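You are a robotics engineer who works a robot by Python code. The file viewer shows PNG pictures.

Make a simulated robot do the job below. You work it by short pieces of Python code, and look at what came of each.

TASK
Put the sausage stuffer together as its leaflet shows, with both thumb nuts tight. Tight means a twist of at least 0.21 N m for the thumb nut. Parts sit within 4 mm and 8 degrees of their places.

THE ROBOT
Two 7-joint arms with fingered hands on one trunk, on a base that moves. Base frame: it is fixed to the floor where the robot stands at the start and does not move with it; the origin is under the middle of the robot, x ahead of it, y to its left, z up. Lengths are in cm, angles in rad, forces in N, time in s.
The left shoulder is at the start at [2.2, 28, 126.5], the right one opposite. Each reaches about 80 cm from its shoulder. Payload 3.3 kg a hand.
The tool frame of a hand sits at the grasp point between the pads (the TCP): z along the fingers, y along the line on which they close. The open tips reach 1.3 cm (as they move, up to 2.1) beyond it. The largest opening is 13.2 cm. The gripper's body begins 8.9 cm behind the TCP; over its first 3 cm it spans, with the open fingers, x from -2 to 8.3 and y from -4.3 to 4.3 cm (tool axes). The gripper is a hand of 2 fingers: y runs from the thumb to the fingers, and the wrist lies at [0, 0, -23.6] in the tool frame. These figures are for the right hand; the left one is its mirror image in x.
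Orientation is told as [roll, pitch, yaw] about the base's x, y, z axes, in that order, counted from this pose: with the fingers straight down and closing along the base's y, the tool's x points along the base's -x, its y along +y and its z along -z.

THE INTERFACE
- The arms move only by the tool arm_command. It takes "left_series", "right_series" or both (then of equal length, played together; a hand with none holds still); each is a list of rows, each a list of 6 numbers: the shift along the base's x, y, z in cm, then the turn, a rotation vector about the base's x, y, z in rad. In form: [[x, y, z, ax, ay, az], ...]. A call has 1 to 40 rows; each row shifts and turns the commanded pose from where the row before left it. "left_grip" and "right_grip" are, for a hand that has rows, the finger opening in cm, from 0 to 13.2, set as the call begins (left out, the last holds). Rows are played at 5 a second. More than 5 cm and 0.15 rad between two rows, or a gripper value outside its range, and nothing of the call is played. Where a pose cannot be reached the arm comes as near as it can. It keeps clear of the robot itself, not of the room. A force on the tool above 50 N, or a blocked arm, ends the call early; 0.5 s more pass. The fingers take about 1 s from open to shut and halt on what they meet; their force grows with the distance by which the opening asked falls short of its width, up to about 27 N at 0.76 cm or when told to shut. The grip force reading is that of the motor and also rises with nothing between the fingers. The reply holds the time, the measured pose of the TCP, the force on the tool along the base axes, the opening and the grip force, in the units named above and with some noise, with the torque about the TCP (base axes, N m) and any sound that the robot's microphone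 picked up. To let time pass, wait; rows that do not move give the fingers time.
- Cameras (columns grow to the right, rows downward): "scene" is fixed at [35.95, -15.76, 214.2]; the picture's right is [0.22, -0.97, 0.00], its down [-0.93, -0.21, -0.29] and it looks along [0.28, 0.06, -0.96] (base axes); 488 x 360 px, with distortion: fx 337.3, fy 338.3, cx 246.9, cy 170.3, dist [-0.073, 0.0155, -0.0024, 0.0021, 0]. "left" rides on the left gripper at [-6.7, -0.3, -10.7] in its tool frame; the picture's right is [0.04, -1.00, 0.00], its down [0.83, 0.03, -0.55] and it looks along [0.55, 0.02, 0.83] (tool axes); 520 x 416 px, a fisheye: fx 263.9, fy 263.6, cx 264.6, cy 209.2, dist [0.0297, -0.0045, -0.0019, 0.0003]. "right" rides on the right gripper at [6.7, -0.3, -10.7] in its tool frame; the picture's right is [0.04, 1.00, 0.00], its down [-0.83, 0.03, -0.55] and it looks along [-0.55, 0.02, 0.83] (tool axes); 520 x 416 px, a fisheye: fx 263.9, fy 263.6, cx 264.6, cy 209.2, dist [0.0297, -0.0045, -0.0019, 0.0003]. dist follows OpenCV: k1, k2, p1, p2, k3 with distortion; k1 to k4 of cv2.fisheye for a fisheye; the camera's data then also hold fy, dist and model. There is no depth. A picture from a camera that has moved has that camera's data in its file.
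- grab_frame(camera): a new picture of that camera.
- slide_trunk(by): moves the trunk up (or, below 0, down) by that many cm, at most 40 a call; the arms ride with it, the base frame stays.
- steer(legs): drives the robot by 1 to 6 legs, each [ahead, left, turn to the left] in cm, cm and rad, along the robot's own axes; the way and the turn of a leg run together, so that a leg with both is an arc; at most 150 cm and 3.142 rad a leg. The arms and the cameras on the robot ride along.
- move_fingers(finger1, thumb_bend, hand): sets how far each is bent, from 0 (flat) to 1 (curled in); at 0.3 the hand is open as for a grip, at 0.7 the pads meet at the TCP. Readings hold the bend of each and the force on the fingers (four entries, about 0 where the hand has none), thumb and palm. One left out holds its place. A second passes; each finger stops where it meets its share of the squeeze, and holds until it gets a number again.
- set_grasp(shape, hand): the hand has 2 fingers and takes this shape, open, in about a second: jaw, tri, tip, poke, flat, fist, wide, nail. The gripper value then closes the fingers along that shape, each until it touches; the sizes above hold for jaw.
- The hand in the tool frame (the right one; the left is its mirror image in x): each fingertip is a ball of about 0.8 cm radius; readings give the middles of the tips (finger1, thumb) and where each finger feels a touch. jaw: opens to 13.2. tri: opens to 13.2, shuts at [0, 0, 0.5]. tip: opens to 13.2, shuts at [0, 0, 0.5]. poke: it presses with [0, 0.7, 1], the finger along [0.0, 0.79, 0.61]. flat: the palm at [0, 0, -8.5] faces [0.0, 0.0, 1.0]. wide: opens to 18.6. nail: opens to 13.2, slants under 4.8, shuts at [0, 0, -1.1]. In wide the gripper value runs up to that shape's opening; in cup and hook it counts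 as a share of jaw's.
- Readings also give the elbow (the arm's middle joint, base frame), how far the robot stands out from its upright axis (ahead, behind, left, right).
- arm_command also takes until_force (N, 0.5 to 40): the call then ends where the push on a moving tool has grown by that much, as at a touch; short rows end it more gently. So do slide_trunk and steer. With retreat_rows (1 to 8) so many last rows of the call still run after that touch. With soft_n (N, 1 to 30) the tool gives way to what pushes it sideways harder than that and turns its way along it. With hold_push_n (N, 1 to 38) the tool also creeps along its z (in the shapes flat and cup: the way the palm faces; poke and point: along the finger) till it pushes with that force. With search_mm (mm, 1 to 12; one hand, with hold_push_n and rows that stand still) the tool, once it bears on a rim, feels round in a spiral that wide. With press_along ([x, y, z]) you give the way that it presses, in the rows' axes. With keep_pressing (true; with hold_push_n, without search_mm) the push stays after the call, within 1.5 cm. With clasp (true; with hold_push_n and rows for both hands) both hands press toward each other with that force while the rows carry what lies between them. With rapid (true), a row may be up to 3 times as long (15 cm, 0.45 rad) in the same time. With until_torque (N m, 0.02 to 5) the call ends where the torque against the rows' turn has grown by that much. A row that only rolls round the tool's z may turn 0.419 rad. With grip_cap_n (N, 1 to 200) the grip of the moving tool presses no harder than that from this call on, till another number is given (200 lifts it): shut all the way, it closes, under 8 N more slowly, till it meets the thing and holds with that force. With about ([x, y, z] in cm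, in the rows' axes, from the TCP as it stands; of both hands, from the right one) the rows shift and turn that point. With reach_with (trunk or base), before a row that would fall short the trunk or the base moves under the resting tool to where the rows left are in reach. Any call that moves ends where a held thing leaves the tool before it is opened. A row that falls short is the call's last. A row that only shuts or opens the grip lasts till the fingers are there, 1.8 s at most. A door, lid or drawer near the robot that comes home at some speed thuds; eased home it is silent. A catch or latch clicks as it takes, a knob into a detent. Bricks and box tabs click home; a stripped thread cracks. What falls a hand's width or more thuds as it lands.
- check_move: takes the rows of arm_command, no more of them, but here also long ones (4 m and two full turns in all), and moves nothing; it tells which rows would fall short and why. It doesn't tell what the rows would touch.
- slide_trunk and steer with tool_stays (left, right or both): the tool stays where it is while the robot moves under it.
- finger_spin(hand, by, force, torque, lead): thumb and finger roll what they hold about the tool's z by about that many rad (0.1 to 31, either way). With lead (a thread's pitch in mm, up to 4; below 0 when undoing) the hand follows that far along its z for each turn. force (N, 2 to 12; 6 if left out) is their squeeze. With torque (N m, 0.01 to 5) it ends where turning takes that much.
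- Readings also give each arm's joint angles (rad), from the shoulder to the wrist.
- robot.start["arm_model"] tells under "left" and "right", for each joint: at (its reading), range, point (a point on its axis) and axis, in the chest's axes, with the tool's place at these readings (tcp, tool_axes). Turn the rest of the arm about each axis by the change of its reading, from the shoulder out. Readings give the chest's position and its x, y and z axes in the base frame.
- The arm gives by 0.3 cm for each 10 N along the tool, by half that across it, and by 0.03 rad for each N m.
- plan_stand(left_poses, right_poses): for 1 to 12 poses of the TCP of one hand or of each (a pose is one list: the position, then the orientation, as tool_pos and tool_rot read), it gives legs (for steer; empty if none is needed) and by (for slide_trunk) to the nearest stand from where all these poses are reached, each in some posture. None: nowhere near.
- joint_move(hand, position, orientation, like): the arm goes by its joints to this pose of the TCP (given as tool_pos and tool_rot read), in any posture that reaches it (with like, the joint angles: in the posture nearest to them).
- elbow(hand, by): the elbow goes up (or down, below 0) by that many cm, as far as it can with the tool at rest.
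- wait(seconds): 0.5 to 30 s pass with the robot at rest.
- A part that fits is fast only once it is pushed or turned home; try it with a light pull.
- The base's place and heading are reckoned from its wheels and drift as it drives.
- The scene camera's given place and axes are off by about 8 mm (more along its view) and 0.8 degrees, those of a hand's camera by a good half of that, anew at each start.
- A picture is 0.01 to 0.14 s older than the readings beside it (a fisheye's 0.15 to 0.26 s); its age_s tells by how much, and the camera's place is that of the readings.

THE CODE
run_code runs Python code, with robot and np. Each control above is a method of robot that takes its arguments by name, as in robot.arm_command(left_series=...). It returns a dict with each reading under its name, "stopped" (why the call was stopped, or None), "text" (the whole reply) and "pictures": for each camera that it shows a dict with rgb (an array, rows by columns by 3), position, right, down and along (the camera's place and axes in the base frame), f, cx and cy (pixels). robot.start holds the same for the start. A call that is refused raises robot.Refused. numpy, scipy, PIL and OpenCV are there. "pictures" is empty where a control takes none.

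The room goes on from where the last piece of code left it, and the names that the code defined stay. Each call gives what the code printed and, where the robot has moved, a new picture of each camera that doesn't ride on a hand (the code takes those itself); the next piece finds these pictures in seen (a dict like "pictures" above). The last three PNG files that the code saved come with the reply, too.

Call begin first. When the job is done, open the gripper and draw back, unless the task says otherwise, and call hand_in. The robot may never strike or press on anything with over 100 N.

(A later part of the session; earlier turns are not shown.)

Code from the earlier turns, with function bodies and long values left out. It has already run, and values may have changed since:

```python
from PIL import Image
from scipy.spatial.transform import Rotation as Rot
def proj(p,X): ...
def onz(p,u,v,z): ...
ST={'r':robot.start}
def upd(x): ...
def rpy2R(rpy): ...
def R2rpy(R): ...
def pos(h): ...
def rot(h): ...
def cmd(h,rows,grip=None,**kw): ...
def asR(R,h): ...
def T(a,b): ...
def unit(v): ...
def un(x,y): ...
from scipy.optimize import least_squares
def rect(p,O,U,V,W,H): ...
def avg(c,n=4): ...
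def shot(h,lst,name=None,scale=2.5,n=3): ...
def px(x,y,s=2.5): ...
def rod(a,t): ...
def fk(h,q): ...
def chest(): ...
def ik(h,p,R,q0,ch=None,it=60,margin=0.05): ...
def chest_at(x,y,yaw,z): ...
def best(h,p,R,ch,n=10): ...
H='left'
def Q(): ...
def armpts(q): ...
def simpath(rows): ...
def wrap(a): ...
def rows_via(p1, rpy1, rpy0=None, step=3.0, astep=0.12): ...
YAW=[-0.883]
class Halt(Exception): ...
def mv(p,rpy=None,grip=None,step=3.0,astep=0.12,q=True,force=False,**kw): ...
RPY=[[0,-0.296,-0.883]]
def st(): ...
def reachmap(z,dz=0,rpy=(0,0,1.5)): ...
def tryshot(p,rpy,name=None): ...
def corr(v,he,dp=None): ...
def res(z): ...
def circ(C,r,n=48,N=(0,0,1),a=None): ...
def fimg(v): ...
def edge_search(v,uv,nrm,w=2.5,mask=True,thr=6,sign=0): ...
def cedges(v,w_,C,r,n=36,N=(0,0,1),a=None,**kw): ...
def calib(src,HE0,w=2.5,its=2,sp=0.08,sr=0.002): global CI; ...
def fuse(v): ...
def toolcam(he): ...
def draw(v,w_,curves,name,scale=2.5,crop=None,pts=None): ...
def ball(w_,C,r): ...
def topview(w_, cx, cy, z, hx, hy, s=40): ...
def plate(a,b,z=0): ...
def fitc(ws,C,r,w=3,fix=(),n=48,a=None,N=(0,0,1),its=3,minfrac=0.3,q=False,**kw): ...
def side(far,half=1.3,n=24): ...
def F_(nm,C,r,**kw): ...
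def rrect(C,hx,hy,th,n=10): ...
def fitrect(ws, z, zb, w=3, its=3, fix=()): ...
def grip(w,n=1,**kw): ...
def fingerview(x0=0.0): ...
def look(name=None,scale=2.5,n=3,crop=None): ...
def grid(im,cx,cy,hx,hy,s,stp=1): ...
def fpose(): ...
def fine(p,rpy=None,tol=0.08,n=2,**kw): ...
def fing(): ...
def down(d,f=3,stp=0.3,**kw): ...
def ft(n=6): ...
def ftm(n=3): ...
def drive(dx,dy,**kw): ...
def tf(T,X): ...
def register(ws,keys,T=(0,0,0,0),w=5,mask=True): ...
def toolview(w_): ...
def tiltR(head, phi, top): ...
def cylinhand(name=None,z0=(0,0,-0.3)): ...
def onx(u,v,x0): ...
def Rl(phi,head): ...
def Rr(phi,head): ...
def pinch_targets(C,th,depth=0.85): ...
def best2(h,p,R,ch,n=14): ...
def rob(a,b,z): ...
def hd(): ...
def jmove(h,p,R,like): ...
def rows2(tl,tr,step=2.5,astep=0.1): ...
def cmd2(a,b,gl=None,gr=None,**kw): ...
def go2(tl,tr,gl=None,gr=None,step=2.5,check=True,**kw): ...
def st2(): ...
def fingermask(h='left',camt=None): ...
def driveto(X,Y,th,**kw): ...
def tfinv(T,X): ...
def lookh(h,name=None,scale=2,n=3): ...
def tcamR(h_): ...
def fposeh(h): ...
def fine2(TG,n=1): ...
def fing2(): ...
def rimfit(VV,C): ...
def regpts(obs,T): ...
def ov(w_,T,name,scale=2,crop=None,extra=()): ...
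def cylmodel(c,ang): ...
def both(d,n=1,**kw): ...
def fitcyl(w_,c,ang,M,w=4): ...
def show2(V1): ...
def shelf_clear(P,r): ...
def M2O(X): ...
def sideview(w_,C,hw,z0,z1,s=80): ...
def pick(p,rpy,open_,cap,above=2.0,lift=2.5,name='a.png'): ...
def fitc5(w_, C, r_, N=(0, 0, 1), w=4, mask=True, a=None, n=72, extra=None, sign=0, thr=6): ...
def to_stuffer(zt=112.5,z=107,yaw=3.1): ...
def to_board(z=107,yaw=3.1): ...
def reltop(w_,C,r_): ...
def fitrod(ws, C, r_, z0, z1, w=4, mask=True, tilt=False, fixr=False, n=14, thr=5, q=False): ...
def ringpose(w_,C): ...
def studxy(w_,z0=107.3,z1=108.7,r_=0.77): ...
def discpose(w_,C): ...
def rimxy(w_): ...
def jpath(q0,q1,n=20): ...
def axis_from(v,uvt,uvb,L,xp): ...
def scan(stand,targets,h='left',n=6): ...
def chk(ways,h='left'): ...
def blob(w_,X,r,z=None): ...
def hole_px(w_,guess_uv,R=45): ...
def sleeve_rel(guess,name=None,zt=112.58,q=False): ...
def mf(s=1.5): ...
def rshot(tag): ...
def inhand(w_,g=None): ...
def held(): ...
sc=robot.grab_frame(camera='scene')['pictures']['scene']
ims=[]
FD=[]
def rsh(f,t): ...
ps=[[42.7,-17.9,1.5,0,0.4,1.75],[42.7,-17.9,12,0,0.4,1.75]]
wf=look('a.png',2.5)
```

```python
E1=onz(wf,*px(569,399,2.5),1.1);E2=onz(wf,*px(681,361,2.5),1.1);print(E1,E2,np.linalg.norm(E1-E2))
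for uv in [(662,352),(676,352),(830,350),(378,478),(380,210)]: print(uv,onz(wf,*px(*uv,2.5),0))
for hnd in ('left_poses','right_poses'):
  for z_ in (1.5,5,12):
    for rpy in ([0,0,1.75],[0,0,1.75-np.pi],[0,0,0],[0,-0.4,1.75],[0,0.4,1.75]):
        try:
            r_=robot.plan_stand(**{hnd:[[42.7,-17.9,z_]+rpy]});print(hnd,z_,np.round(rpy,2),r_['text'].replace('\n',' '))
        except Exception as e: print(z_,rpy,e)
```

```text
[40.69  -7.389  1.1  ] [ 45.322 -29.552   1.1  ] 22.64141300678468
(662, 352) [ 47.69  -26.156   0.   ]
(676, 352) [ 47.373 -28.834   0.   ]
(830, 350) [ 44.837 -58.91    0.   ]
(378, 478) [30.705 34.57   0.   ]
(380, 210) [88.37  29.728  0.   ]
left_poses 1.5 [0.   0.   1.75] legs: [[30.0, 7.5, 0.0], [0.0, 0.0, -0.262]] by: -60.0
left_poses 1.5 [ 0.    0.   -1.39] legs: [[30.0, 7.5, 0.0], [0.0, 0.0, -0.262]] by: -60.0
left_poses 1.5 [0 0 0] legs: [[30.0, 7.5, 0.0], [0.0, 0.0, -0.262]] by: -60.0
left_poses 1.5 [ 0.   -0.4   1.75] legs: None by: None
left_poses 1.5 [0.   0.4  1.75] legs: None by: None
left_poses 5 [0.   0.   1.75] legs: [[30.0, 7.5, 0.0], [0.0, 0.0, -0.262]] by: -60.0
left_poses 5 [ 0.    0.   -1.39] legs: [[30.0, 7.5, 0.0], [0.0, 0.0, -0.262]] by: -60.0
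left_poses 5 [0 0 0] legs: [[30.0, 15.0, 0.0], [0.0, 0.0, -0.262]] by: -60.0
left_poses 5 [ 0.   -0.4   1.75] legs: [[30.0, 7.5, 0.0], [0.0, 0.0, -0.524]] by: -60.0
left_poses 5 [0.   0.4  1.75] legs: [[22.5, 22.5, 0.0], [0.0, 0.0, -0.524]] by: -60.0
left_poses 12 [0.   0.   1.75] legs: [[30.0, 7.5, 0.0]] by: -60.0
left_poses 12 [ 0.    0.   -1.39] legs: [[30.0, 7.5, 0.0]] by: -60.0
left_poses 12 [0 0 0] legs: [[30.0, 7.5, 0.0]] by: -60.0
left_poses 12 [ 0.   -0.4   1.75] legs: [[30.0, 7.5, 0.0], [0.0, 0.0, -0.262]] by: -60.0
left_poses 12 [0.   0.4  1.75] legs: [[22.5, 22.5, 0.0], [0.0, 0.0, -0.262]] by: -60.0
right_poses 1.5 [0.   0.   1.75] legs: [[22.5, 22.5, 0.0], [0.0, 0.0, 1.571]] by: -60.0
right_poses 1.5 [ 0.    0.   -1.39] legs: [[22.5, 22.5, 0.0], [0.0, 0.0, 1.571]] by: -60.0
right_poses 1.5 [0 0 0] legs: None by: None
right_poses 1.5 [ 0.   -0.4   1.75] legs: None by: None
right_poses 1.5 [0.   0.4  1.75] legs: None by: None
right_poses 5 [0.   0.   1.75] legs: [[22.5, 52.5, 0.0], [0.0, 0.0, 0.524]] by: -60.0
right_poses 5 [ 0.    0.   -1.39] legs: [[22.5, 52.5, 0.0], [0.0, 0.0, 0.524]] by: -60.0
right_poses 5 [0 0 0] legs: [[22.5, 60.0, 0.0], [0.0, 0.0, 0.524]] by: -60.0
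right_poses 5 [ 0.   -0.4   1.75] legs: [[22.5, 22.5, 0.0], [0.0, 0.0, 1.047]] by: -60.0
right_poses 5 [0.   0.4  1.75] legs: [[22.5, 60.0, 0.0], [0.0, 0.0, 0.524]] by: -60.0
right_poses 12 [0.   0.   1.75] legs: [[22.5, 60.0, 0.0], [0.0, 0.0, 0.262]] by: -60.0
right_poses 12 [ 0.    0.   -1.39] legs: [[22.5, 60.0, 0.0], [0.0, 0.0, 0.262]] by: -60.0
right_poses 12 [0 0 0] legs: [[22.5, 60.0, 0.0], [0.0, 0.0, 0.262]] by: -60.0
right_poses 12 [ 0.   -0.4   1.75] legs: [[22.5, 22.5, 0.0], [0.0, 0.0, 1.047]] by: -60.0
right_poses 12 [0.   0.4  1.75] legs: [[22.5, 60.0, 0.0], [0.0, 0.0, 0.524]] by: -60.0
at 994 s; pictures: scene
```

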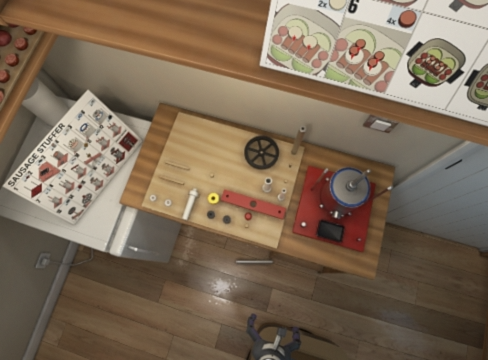

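```python
X,Y,th=ST['r']['robot x, y, heading']
x=upd(robot.steer(legs=[[0,0,float(-0.5-th)]]));print(x['stopped'],x['robot x, y, heading'])
x=upd(robot.slide_trunk(by=-33));print(x['stopped'],x['chest position'],x['trunk travel left (down, up)'],x['stands out'])
x=upd(robot.slide_trunk(by=-32.5));print(x['stopped'],x['chest position'],x['trunk travel left (down, up)'],x['stands out']);st2()
h_=hd()
chk([(rob(40,32,35),rpy2R([0,0,h_+0.8])),(rob(30,40,20),rpy2R([0,0.2,h_+1.8])),(rob(22,38,12),rpy2R([0,0.37,h_+2.25])),(rob(22,38,1.5),rpy2R([0,0.37,h_+2.25]))])
```

```text
None [-15.22, -50.65, -0.5]
None [-13.08, -52.01, 105.37] [-33.5, 42.5] [42.8, 30.0, 49.2, 54.0]
None [-7.01, -55.19, 72.79] [-1.0, 75.0] [44.8, 30.0, 49.2, 54.7]
left t 1004.6 pos [28.04, -41.91, 38.09] rot [0.01, -0.097, -0.496] F [0.7, -0.2, 0.3] M [0.01, -0.03, 0.02] w 9.91 gf 0.2 stop: None
left q [2.52, 0.552, -2.56, 2.522, -0.813, -0.326, -1.485] elbow [34.78, -30.16, 82.7] chest [-7.01, -55.19, 72.79]
right t 1004.6 pos [4.79, -93.65, 49.6] rot [-0.006, 0.143, 2.643] F [-0.4, 0.9, 0.1] M [-0.01, 0.0, 0.0] w 5.97 gf 0.1 stop: None
right q [2.456, 0.862, -1.71, 2.512, -1.457, 0.195, -1.496] elbow [-12.06, -107.16, 81.13] chest [-7.01, -55.19, 72.79]
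every row is in reach
at 1005 s; pictures: scene
```

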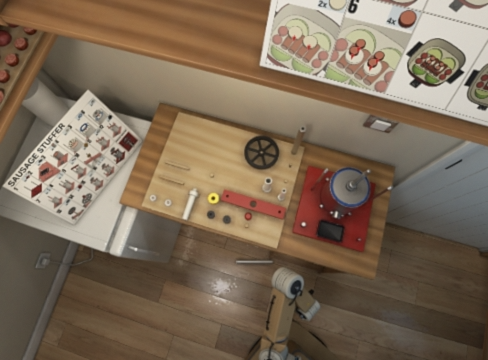

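```python
e=R2rpy(rot(H));YAW[0]=e[2];RPY[0]=list(e)
mv(rob(33,33,28),[0,0,h_+0.6],until_force=5,step=2);st();print(ST['r']['stands out'])
mv(rob(32,38,18),[0,0.2,h_+1.7],step=2);st();print(ST['r']['stands out'])
mv(rob(32,38,14),[0,0.37,h_+2.25],step=2);st();print(ST['r']['stands out'],ST['r']['trunk travel left (down, up)'])
chk([(rob(32,38,1.5),rpy2R([0,0.37,h_+2.25]))])
wf=look('a.png',2)
```

```text
left t 1010.2 pos [29.72, -37.38, 27.91] rot [0.001, -0.003, 0.1] F [0.9, 0.1, 0.1] M [-0.01, 0.02, -0.01] w 9.91 gf 0.0 stop: None
left q [1.96, 0.904, -2.26, 2.173, -0.962, -0.407, -1.396] elbow [35.05, -21.9, 69.93] chest [-7.03, -55.15, 72.94]
shelf 86.4
[44.8, 30.0, 56.7, 54.6]
left t 1012.6 pos [30.89, -33.06, 17.98] rot [0.003, 0.204, 1.199] F [-0.1, -0.1, -0.9] M [0.02, -0.02, -0.01] w 9.91 gf 0.0 stop: None
left q [1.459, 1.136, -2.035, 1.756, -0.52, -0.199, -0.988] elbow [29.76, -14.45, 63.75] chest [-7.1, -55.18, 73.07]
shelf 93.7
[44.8, 30.0, 60.4, 54.6]
left t 1014.3 pos [31.11, -32.23, 14.04] rot [-0.005, 0.37, 1.749] F [0.4, 0.1, -0.8] M [-0.04, 0.0, 0.01] w 9.91 gf 0.0 stop: None
left q [1.175, 1.148, -2.019, 1.627, -0.035, -0.148, -0.658] elbow [27.53, -13.02, 60.8] chest [-7.03, -55.02, 72.91]
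shelf 97.3
[44.8, 30.0, 60.3, 54.6] [-1.0, 75.0]
every row is in reach
at 1015 s; pictures: scene, a.png
```

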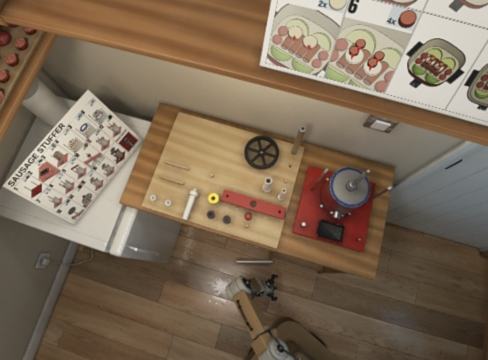

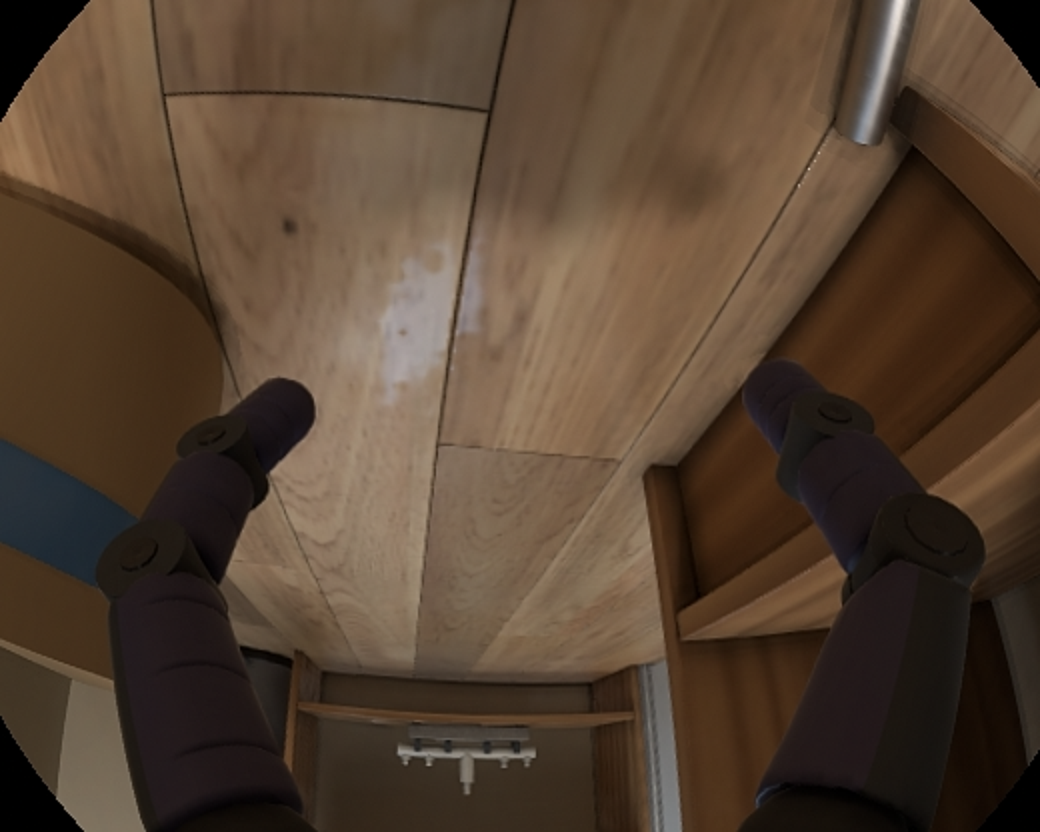

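```python
grip(5,1)
drive(0,14.5,until_force=5);drive(7,0,until_force=5)
p0=pos(H);print(p0)
mv([p0[0],p0[1],14],[0,-0.25,1.75],until_force=4);upd(robot.wait(seconds=0.5));F1=look('a.png',2);st()
mv([42,-16,8],[0,-0.1,1.75],until_force=4);upd(robot.wait(seconds=0.5));F2=look('b.png',2);st()
FM=fingermask();MASK=FM
```

```text
drive None [-14.49, -36.08, -0.505]
drive None [-7.19, -36.21, -0.504]
[ 38.69 -17.96  13.87]
left t 1024.7 pos [38.07, -16.61, 14.06] rot [-0.003, -0.225, 1.752] F [0.3, 0.2, -1.2] M [-0.01, 0.01, -0.03] w 5.01 gf 0.0 stop: stopped in row 6 (left hand): the arm was blocked (forearm on something outside); the commanded pose is now the measured one
left t 1025.7 pos [38.04, -16.6, 14.05] rot [0.0, -0.225, 1.75] F [0.1, 0.5, -0.8] M [0.01, 0.03, 0.0] w 5.01 gf 0.1 stop: None
left q [1.393, 0.785, -1.963, 1.555, -0.958, -0.443, -0.112] elbow [39.94, -9.02, 58.54] chest [0.4, -40.47, 72.87]
shelf 96.1
left t 1030.1 pos [42.05, -16.04, 8.11] rot [0.0, -0.099, 1.75] F [0.2, 0.4, 0.0] M [0.0, -0.01, 0.02] w 5.01 gf 0.1 stop: None
left q [1.271, 0.744, -1.972, 1.197, -0.639, -0.241, -0.403] elbow [38.35, -9.09, 55.86] chest [0.4, -40.46, 72.87]
shelf 98.9
at 1030 s; pictures: scene, a.png, b.png
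```

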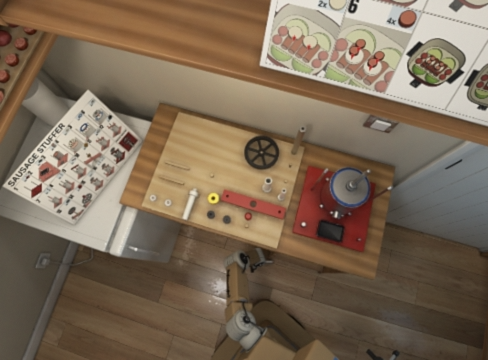

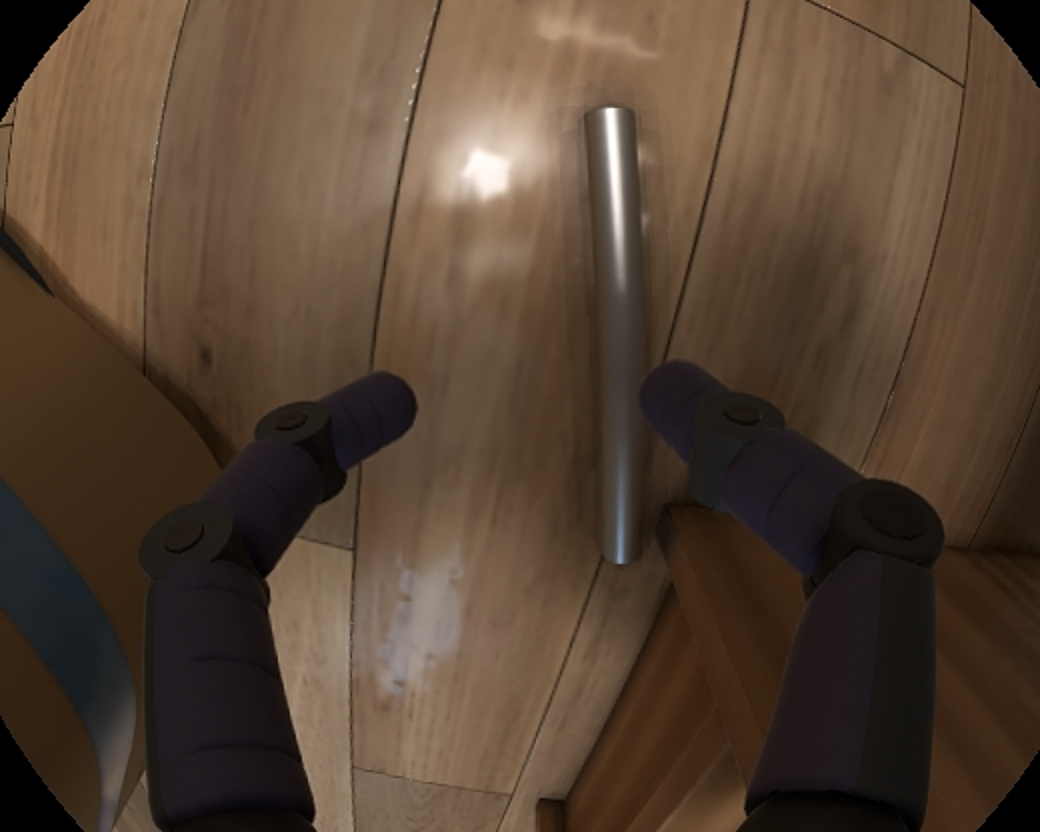

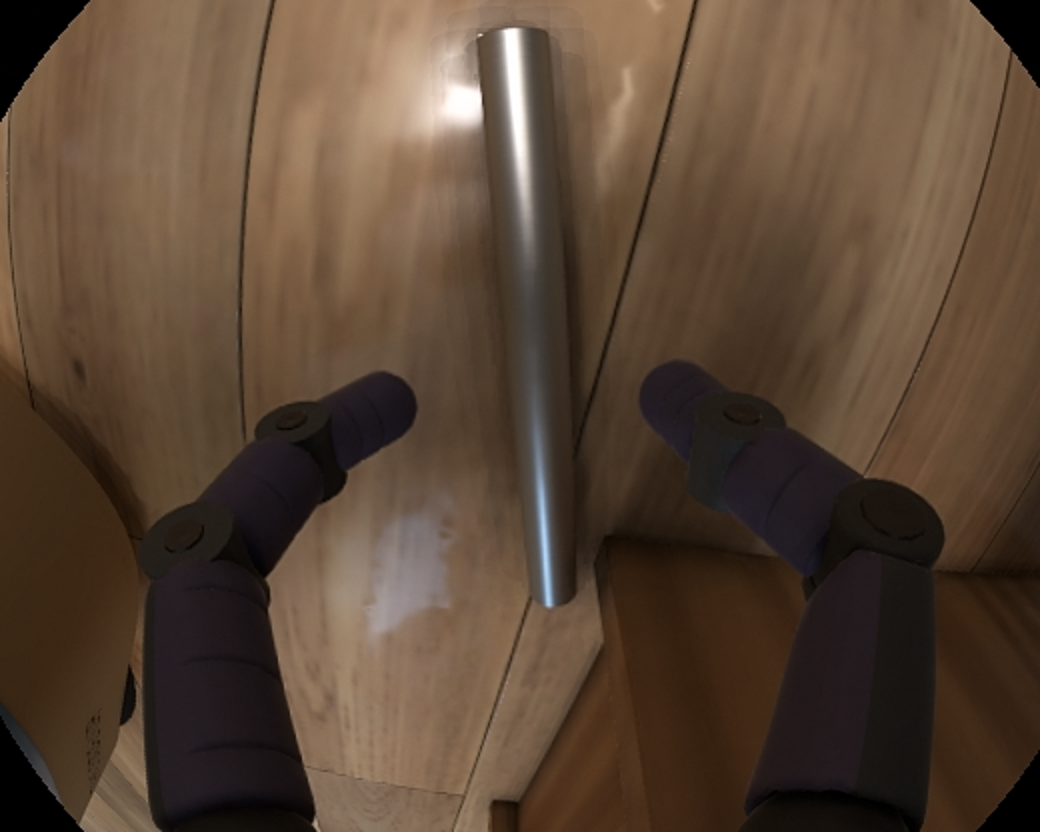

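```python
print(armpts(Q()));print('panel',onz(F2,*px(606,537,2),0),onz(F2,*px(596,566,2),0),onz(F1,*px(667,504,2),0))
mv([42,-15,8],[0,0.37,1.77],until_force=4);st();print(armpts(Q()))
def fitlying(ws,A,B,r=1.1,w=4,mask=True,fixz=True,n=30,s0=0.04,s1=0.96,q=False):
    # axis from A to B; free: sideways shift of both ends, (height of both ends)
    A=np.array(A,float);B=np.array(B,float);u=unit(B-A);e1=unit(np.cross(u,[0,0,1])) if abs(u[2])<0.9 else unit(np.cross(u,[1,0,0]));e2=np.cross(e1,u);t=np.zeros(4);ss=np.linspace(s0,s1,n)[:,None]
    def ends(t): return A+t[0]*e1+t[2]*e2,B+t[1]*e1+t[3]*e2
    def sil(t,w_):
        a,b=ends(t);P=a+(b-a)*ss;uu=unit(b-a);d=P-w_['position'];d-=np.outer(d@uu,uu);L=np.linalg.norm(d,axis=1)[:,None];v=d/L;nn=np.cross(uu,v);s_=r/L;c_=np.sqrt(1-s_**2)
        return np.r_[P+r*(c_*nn-s_*v),P+r*(-c_*nn-s_*v)]
    free=[0,1] if fixz else [0,1,2,3]
    for ww in (w,max(2,w/2),1.5):
        E=[]
        for w_ in ws:
            P_=sil(t,w_);uv=proj(w_,P_);tt=proj(w_,P_+0.02*u)-uv;tt/=np.linalg.norm(tt,axis=1)[:,None];nr=np.c_[tt[:,1],-tt[:,0]]
            e,ok=edge_search(w_,uv,nr,w=ww,mask=mask,thr=4);ok=np.tile(ok[:n]&ok[n:],2);E.append((w_,ok,e,nr))
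        def rs(x):
            y=t.copy();y[free]=x;return np.concatenate([((proj(w_,sil(y,w_))-e)*nr).sum(1)[ok] for w_,ok,e,nr in E]+[y*0.1])
        so=least_squares(rs,t[free],loss='cauchy',f_scale=0.5);t[free]=so.x
    if not q: print('ends',*ends(t),[int(e[1].sum()) for e in E],np.median(np.abs(so.fun)).round(2))
    return ends(t)
for w_,a_,b_ in [(F1,(610,106),(622,564)),(F2,(513,27),(552,607))]:
    A=onz(w_,*px(*a_,2),2.2);B=onz(w_,*px(*b_,2),2.2);print(A,B,np.linalg.norm(A-B),(A+B)/2,np.arctan2(*(A-B)[1::-1]))
A[2]=B[2]=1.1
A,B=fitlying([F1,F2],A,B,w=6,mask=FM,fixz=False)
A,B=fitlying([F2],[A[0],A[1],1.1],[B[0],B[1],1.1],mask=FM)
```

```text
[[ 12.133 -22.299  72.255]
 [ 15.324 -16.51   72.246]
 [ 22.385 -13.657  67.96 ]
 [ 38.432  -8.957  55.97 ]
 [ 43.843 -17.789  38.864]
 [ 42.328 -18.073  31.955]
 [ 42.243 -17.552  26.48 ]]
panel [ 46.983 -25.811   0.   ] [ 46.918 -27.626   0.   ] [ 46.896 -25.72    0.   ]
left t 1031.3 pos [42.03, -15.05, 7.96] rot [-0.003, 0.369, 1.771] F [-0.4, 0.2, 0.5] M [-0.01, 0.0, 0.0] w 5.01 gf 0.0 stop: None
left q [1.007, 0.976, -1.92, 1.173, 0.017, 0.108, -0.634] elbow [34.25, -1.41, 56.13] chest [0.38, -40.42, 72.88]
shelf 99.7
[[ 12.117 -22.262  72.257]
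 [ 15.309 -16.474  72.246]
 [ 21.153 -11.443  68.133]
 [ 34.402  -1.203  56.177]
 [ 39.004  -4.369  36.977]
 [ 40.059  -6.328  30.257]
 [ 40.477  -8.276  25.129]]
[40.049 -7.073  2.2  ] [ 44.599 -28.391   2.2  ] 21.79792417328096 [ 42.324 -17.732   2.2  ] 1.781079807224996
[40.397 -7.079  2.2  ] [ 44.868 -28.303   2.2  ] 21.689932587798054 [ 42.633 -17.691   2.2  ] 1.7784111107857887
ends [40.296 -7.1    0.266] [ 44.946 -28.286   0.789] [18, 22] 0.3
ends [40.349 -7.088  1.1  ] [ 44.937 -28.289   1.1  ] [24] 0.12
at 1031 s; pictures: scene
```

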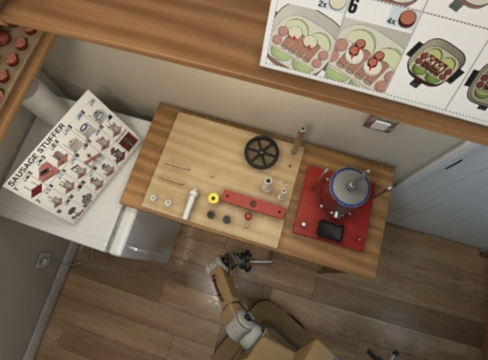

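```python
RF=[0,0.37,1.784]
mv([42.55,-17.25,4],RF,step=1.5,until_force=4);fine([42.55,-17.25,4],n=1)
w=look();A,B=fitlying([w],A,B,w=5,mask=FM,s0=0.2);A2,B2=fitlying([w],A,B,mask=FM,fixz=False,s0=0.2)
a,R=fpose();u=unit(A-B);b=a+R@[0,-0.06,0.47];off=(A-b)-u*((A-b)@u);print('off',off)
cmd(H,[[off[0]/2,off[1]/2,-0.5,0,0,0]]*2,until_force=3)
down(2.6,2.0,0.2);mf(0.7);print(ST['r']['left_fingertips'],ST['r']['left_finger forces'])
w=look('a.png',2);ZF=fpose()[0][2];A2,B2=fitlying([w],A,B,w=8,mask=FM,fixz=False,s0=0.35)
a,R=fpose();b=a+R@[0,-0.06,0.47];print('ball mid',b,R2rpy(R))
```

```text
fine [ 42.499 -17.296   4.083] err [ 0.051  0.046 -0.083] rot [-0.     0.001  0.001]
ends [40.233 -7.114  1.1  ] [ 44.827 -28.312   1.1  ] [50] 0.31
ends [40.224 -7.115  0.985] [ 44.828 -28.312   0.939] [52] 0.11
off [-0.117 -0.025 -2.545]
down stopped in row 10 (left hand): the force on the tool changed by as much as was asked; the commanded pose now lies on the row's line, as far along as the tool got [ 42.445 -17.423   1.554] [-0.4, 0.7, -0.2] [-0.02, 0.04, 0.0]
F [-0.07, -0.1, -0.09] ff 0.0 0.1 w 5.04 z [42.5, -17.48, 1.59] None
[[0.02, 3.22, 0.52], [0.08, -3.3, 0.4]] [0.0, 0.0, 0.1, 0.0, 0.1, 0.1]
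ends [40.287 -7.102  0.97 ] [ 44.892 -28.298   0.996] [58] 0.12
ball mid [ 42.545 -17.573   1.127] [-0.001  0.371  1.782]
at 1040 s; pictures: scene, a.png
```

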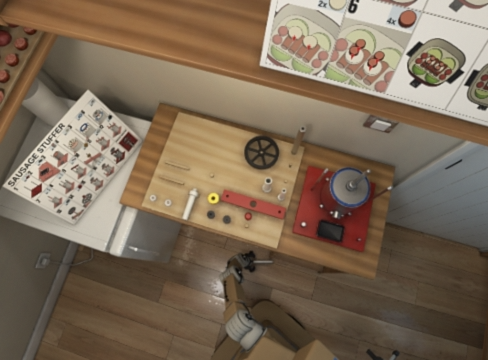

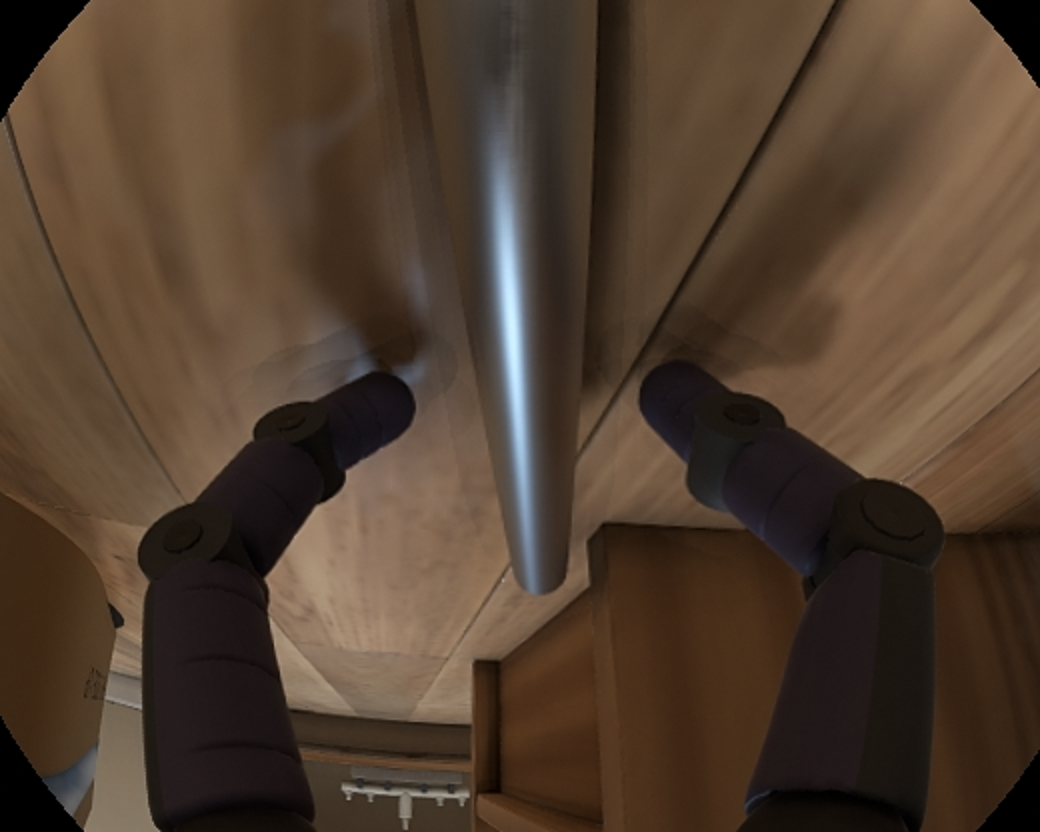

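```python
def touches(n=8,h='left'):
    T_=[];P_=[]
    for k in range(n):
        upd(robot.wait(seconds=0.5));t=ST['r'].get(h+'_touch')
        try: t=np.array(t,float);assert t.shape==(2,3)
        except Exception: print('touch',t);continue
        T_.append(t);P_.append(ST['r'][h+'_fingertips'])
    if not T_: return None
    T_=np.mean(T_,0);P_=np.mean(P_,0);print('touch',T_.round(2).tolist(),'tips',P_.round(2).tolist(),'w',ST['r'][h+'_width'],'ff',ST['r'][h+'_finger forces'][0],ST['r'][h+'_finger forces'][4],'F',ST['r'][h+'_mean force']);return T_
def gentle(wd,cap=3):
    for g_ in (wd+0.9,wd+0.45,wd+0.1,wd-0.22): grip(g_,3,grip_cap_n=cap)
    grip(0,3,grip_cap_n=cap)
gentle(2.2);touches()
w=look('a.png',2);A2,B2=fitlying([w],A2,B2,w=4,mask=fingermask(),fixz=False,s0=0.35)
```

```text
touch [[-0.0, 0.91, 0.51], [-0.01, -1.09, 0.51]] tips [[0.04, 1.49, 0.53], [-0.07, -1.85, 0.45]] w 1.77 ff 2.5 2.8 F [0.6, 0.15, 0.03]
ends [40.179 -7.125  0.909] [ 44.76  -28.327   0.849] [42] 0.14
at 1050 s; pictures: scene, a.png
```

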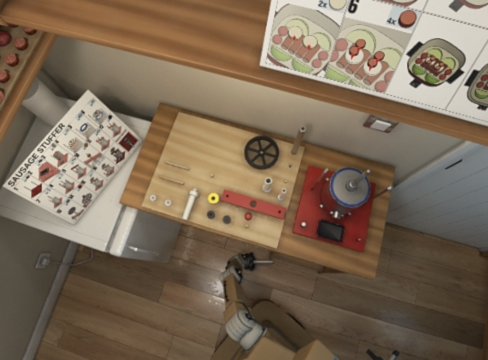

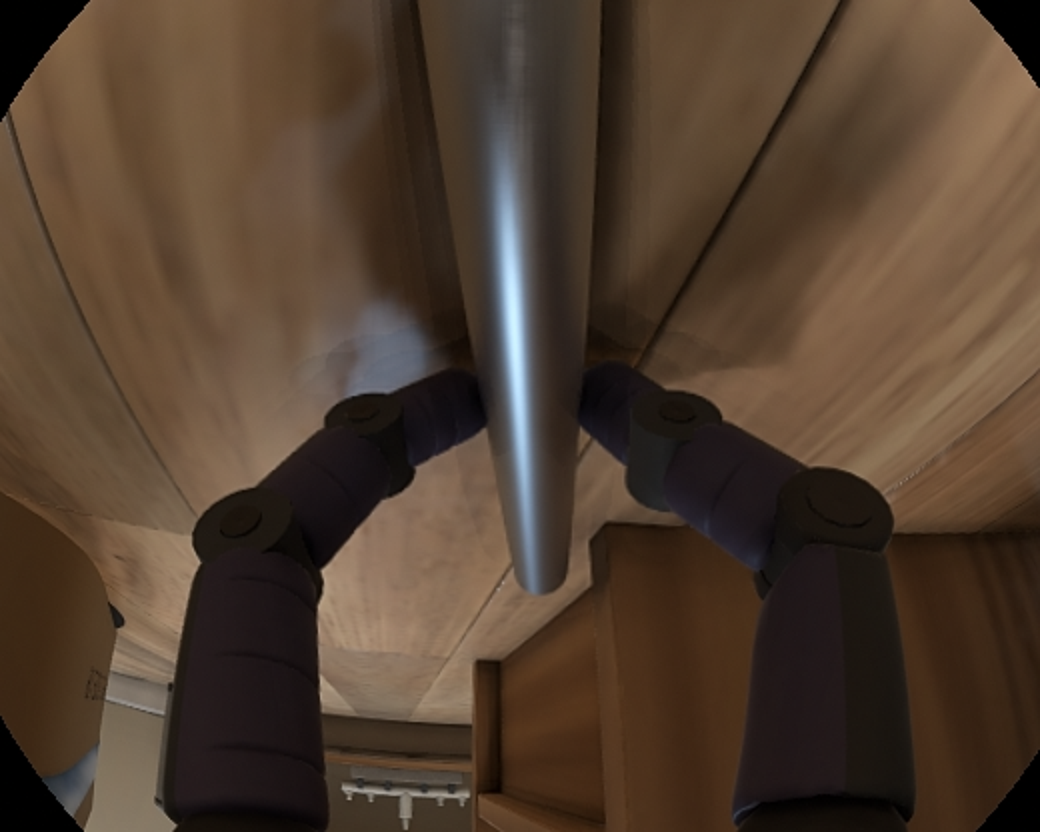

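```python
for c in (6,10,14,18): grip(0,3,grip_cap_n=c)
touches(4)
def sl_in(name=None):
    global A2,B2
    w_=look(name,2);tv=toolview(w_)
    a,b=fitlying([tv],*SLT,w=4,mask=fingermask(),fixz=False,s0=0.35,q=True);SLT[:]=[a,b];m=a+(b-a)*(0-a[0])/(b[0]-a[0])
    print('in hand: at x=0',m.round(2),'dir',unit(b-a).round(3));return w_
a,R=fpose();SLT=[R.T@(A2-a),R.T@(B2-a)]
sl_in()
cmd(H,[[0,0,0.25,0,0,0]]*8);touches(4);sl_in('a.png')
```

```text
touch [[-0.02, 0.99, 0.5], [0.01, -1.1, 0.4]] tips [[0.04, 1.49, 0.53], [-0.03, -1.72, 0.48]] w 1.64 ff 6.6 7.2 F [0.56, -0.14, 0.06]
in hand: at x=0 [ 0.   -0.06  0.63] dir [ 0.932 -0.002  0.362]
touch [[-0.0, 1.02, 0.5], [-0.03, -0.97, 0.42]] tips [[0.04, 1.49, 0.53], [0.0, -1.59, 0.39]] w 1.61 ff 16.1 16.0 F [0.29, -0.2, -2.1]
in hand: at x=0 [ 0.   -0.03  0.68] dir [ 0.914 -0.013  0.405]
at 1060 s; pictures: scene, a.png
```

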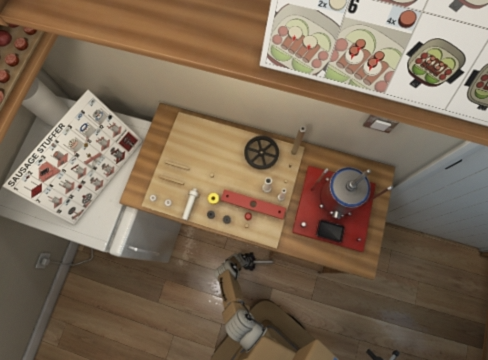

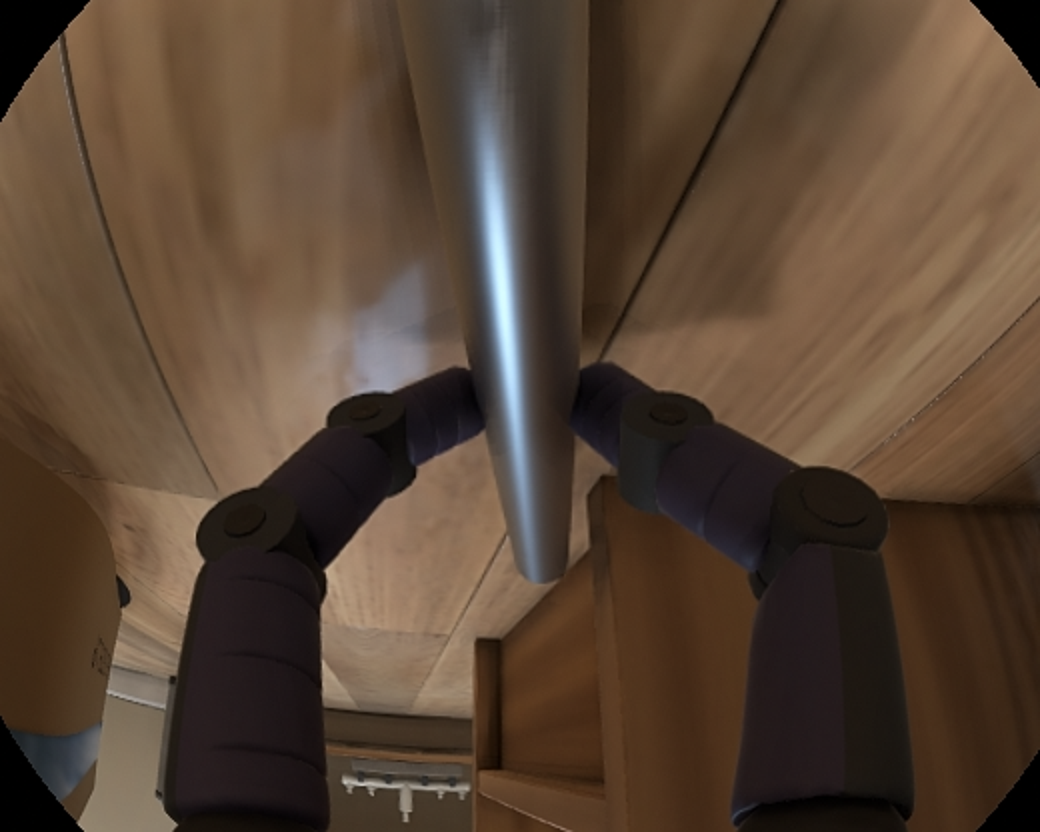

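```python
cmd(H,[[-0.5,0.2,0.05,0,0,0]]*12);sl_in()
for k in range(2):
    cmd(H,[[-1.5,0,0,0,0,0]]*3);cmd(H,[[1.5,0,0,0,0,0]]*3);cmd(H,[[0,1.5,0,0,0,0]]*3);cmd(H,[[0,-1.5,0,0,0,0]]*3);sl_in('a.png')
touches(6);st()
```

```text
in hand: at x=0 [ 0.   -0.03  0.68] dir [ 0.913 -0.013  0.407]
in hand: at x=0 [ 0.   -0.03  0.7 ] dir [ 0.913 -0.014  0.408]
in hand: at x=0 [ 0.   -0.03  0.71] dir [ 0.91  -0.015  0.414]
touch [[-0.0, 1.01, 0.52], [0.02, -0.98, 0.42]] tips [[0.04, 1.49, 0.53], [0.0, -1.59, 0.39]] w 1.6 ff 16.3 16.3 F [-0.23, 0.15, -1.75]
left t 1076.2 pos [36.34, -15.03, 4.12] rot [-0.003, 0.37, 1.783] F [0.1, -0.7, -1.9] M [0.01, 0.02, -0.01] w 1.6 gf 17.8 stop: None
left q [0.801, 0.878, -1.838, 1.089, 0.127, 0.065, -0.67] elbow [31.15, -1.89, 52.75] chest [0.45, -40.48, 73.02]
shelf 103.8
at 1076 s; pictures: scene, a.png
```

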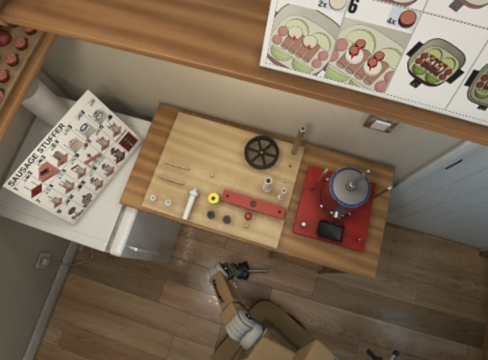

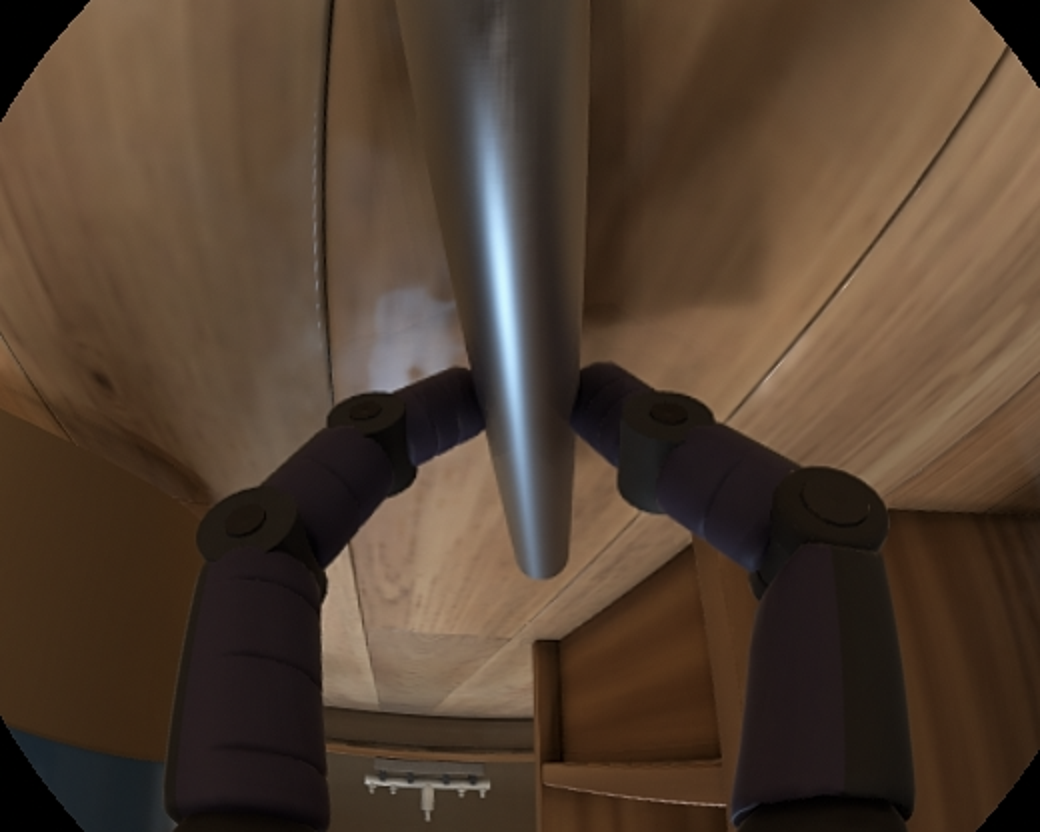

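```python
def held(wmin=1.35):
    r=ST['r']
    if r['left_width']<wmin or r['left_finger forces'][0]<6: raise Halt('grip changed')
RPY[0]=RF;YAW[0]=RF[2]
mv([36.3,-15,14],step=0.8);held();sl_in()
drive(-13,-8,until_force=12);held();sl_in()
h_=hd()
chk([(rob(38,38,28),rpy2R([0,0.1,h_+1.5])),(rob(48,34,42),rpy2R([0,-0.5,h_+0.6])),(rob(54,28,48),rpy2R([0,-1.14,h_-0.1]))]);print(rob(54,28,48),pos(H))
```

```text
in hand: at x=0 [ 0.   -0.04  0.7 ] dir [ 0.907 -0.014  0.421]
drive None [-20.34, -44.31, -0.507]
in hand: at x=0 [ 0.   -0.05  0.7 ] dir [ 0.906 -0.014  0.423]
left hand would fall short: row 3 (row 3: the arm can't take that pose from this posture; short by 2.5 cm and 0.244 rad; another posture of the arm reaches the last pose; with reach_with the robot looks for a place from which the rows are in reach)
[ 40.463 -46.052  48.   ] [ 23.22 -23.17  14.01]
at 1084 s; pictures: scene
```

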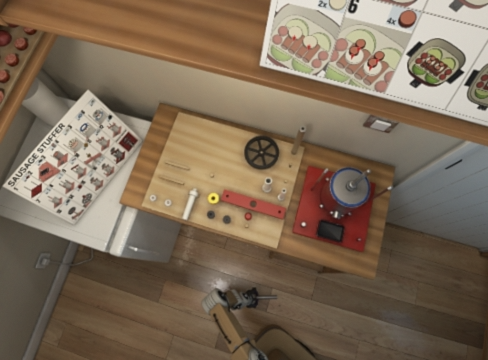

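```python
drive(-8,0,until_force=12);held()
h_=hd()
mv(rob(38,38,28),[0,0.1,h_+1.5],step=1.0,astep=0.05);held();sl_in()
mv(rob(50,33,42),[0,-0.6,h_+0.4],step=1.0,astep=0.05);held();sl_in();st()
x=upd(robot.slide_trunk(by=25,until_force=12));print(x['stopped'],x['chest position'],x['stands out']);held();sl_in();st()
```

```text
drive None [-28.93, -44.49, -0.503]
in hand: at x=0 [ 0.   -0.11  0.69] dir [0.899 0.    0.437]
in hand: at x=0 [ 0.   -0.1   0.73] dir [0.903 0.001 0.429]
left t 1097.0 pos [30.9, -39.73, 41.84] rot [0.0, -0.602, -0.105] F [0.2, -0.2, -1.9] M [0.03, 0.01, 0.01] w 1.64 gf 18.1 stop: None
left q [2.299, 0.613, -2.215, 2.244, -1.306, -0.641, -1.119] elbow [22.57, -23.49, 78.31] chest [-20.68, -48.69, 73.17]
shelf 83.0
None [-25.77, -45.94, 97.9] [52.0, 30.1, 51.3, 53.5]
in hand: at x=0 [0.   0.02 0.74] dir [ 0.902 -0.028  0.431]
left t 1113.7 pos [30.92, -39.85, 66.85] rot [0.0, -0.602, -0.105] F [-1.1, -0.2, -2.3] M [-0.03, 0.0, -0.03] w 1.69 gf 17.8 stop: None
left q [1.714, 0.709, -1.765, 1.95, -1.44, -0.668, -1.489] elbow [18.05, -18.93, 97.77] chest [-25.77, -45.94, 97.9]
shelf 69.2
at 1114 s; pictures: scene
```

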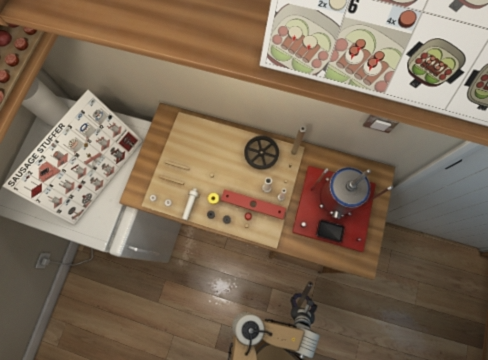

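```python
h_=hd()
mv(rob(56,27,72),[0,-1.125,h_-0.05],step=1.0,astep=0.05);held();sl_in();st()
x=upd(robot.slide_trunk(by=38,until_force=12));print(x['stopped'],x['chest position'],x['stands out']);held();sl_in('a.png');st2();touches(4)
```

```text
in hand: at x=0 [0.   0.01 0.69] dir [ 0.909 -0.034  0.416]
left t 1117.6 pos [33.17, -47.94, 72.22] rot [0.0, -1.118, -0.552] F [0.4, 0.1, -1.1] M [-0.01, 0.01, -0.03] w 1.64 gf 18.2 stop: None
left q [1.761, 0.871, -2.253, 2.094, 0.141, -1.082, -2.869] elbow [17.09, -14.13, 97.31] chest [-25.78, -45.92, 97.9]
shelf 70.1
None [-28.09, -44.6, 135.77] [57.6, 30.2, 56.2, 52.6]
in hand: at x=0 [ 0.   -0.05  0.63] dir [0.888 0.    0.461]
left t 1142.4 pos [33.21, -47.83, 110.08] rot [-0.003, -1.118, -0.55] F [0.1, 0.6, -1.7] M [0.0, 0.04, 0.0] w 1.65 gf 18.1 stop: None
left q [1.435, 0.899, -1.951, 1.986, 0.007, -1.009, -2.934] elbow [14.29, -12.14, 132.06] chest [-28.09, -44.6, 135.77]
right t 1142.4 pos [-9.2, -87.13, 112.35] rot [-0.008, 0.142, 2.638] F [0.3, 0.0, -0.1] M [0.0, 0.0, -0.03] w 5.97 gf 0.1 stop: None
right q [1.929, 0.768, -1.751, 2.075, -1.463, 0.117, -1.841] elbow [-30.41, -96.74, 143.18] chest [-28.09, -44.6, 135.77]
touch [[-0.03, 0.89, 0.52], [0.02, -1.08, 0.38]] tips [[0.04, 1.38, 0.56], [0.01, -1.62, 0.38]] w 1.65 ff 16.5 16.5 F [-0.04, 0.13, -1.7]
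at 1144 s; pictures: scene, a.png
```

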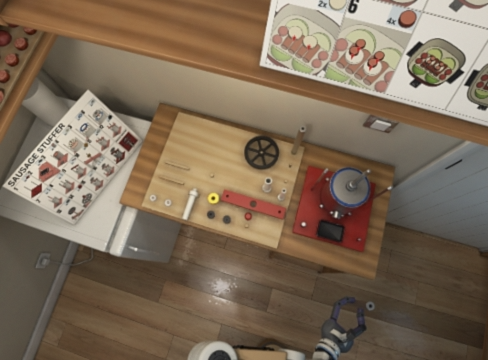

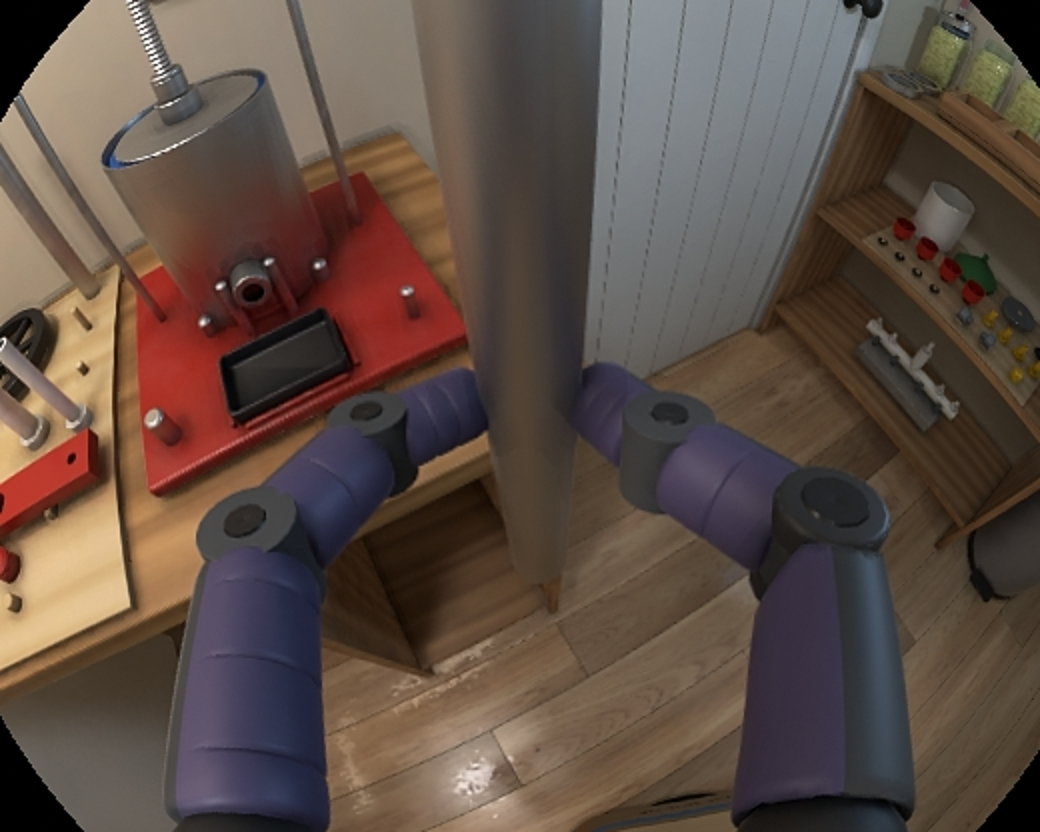

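```python
def virt(stand,p,R):
    X,Y,th=ST['r']['robot x, y, heading'];Rz=Rot.from_euler('z',th-stand[2]).as_matrix();dz=(stand[3]-ST['r']['chest position'][2]) if len(stand)>3 else 0
    return np.array([X,Y,-dz])+Rz@(np.array(p,float)-[stand[0],stand[1],0]),Rz@R
def vchk(stand,ways,h='left'):
    print(stand,end=' ');chk([virt(stand,*w_) for w_ in ways],h)
R_=Rl(1.1,-0.66)
ways=[([62,-28,129],R_),([68.6,-32.5,129],R_),([68.6,-32.5,120],R_),([68.6,-32.5,111],R_),([68.6,-32.5,102.8],R_),([62,-27.5,106],R_)]
for stand in [(8,-45,-0.085),(4,-45,-0.085),(8,-38,-0.085),(4,-38,-0.25),(8,-45,-0.085,130),(4,-38,-0.25,130)]: vchk(stand,ways)
```

```text
(8, -45, -0.085) left hand would fall short: row 6 (row 6: joint 3, 7 at its end (1 is at the shoulder); short by 3.6 cm and 0.017 rad; another posture of the arm reaches the last pose; with reach_with the robot looks for a place from which the rows are in reach)
(4, -45, -0.085) every row is in reach
(8, -38, -0.085) every row is in reach
(4, -38, -0.25) left hand would fall short: row 6 (row 6: joint 3, 7 at its end (1 is at the shoulder); short by 1.2 cm and 0.0 rad; another posture of the arm reaches the last pose; with reach_with the robot looks for a place from which the rows are in reach)
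(8, -45, -0.085, 130) left hand would fall short: row 6 (row 6: joint 3, 7 at its end (1 is at the shoulder); short by 1.2 cm and 0.0 rad; another posture of the arm reaches the last pose; with reach_with the robot looks for a place from which the rows are in reach)
(4, -38, -0.25, 130) every row is in reach
at 1144 s; pictures: scene
```

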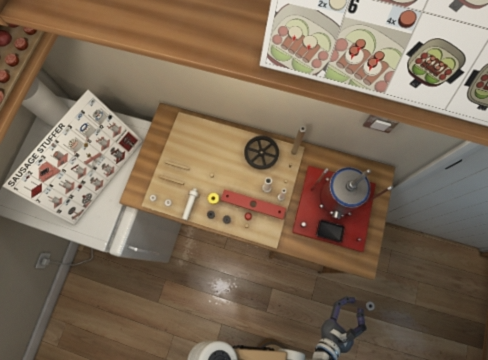

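```python
h_=hd()
mv(rob(51,20,124),[0,-1.11,h_-0.575],step=1.0,astep=0.05);held();sl_in()
driveto(4,-42,-0.085,until_force=12);held()
e=R2rpy(rot(H));YAW[0]=e[2];RPY[0]=list(e);st2()
w=sl_in('a.png')
```

```text
in hand: at x=0 [0.   0.01 0.76] dir [ 0.918 -0.025  0.396]
drive None [4.42, -42.04, -0.101]
left t 1160.1 pos [56.72, -27.97, 124.06] rot [0.0, -1.112, -0.678] F [0.4, 0.4, -1.6] M [0.02, 0.01, 0.0] w 1.66 gf 17.9 stop: None
left q [1.876, 1.089, -1.852, 2.206, -0.471, -0.421, -2.789] elbow [27.37, 8.17, 140.2] chest [4.86, -42.19, 135.93]
right t 1160.1 pos [38.85, -74.22, 112.48] rot [-0.009, 0.143, 3.032] F [0.0, 0.2, -0.5] M [-0.02, -0.02, 0.01] w 5.97 gf 0.1 stop: None
right q [1.925, 0.766, -1.752, 2.073, -1.459, 0.113, -1.843] elbow [23.09, -90.99, 143.36] chest [4.86, -42.19, 135.93]
in hand: at x=0 [ 0.   -0.05  0.58] dir [ 0.917 -0.012  0.399]
at 1161 s; pictures: scene, a.png
```

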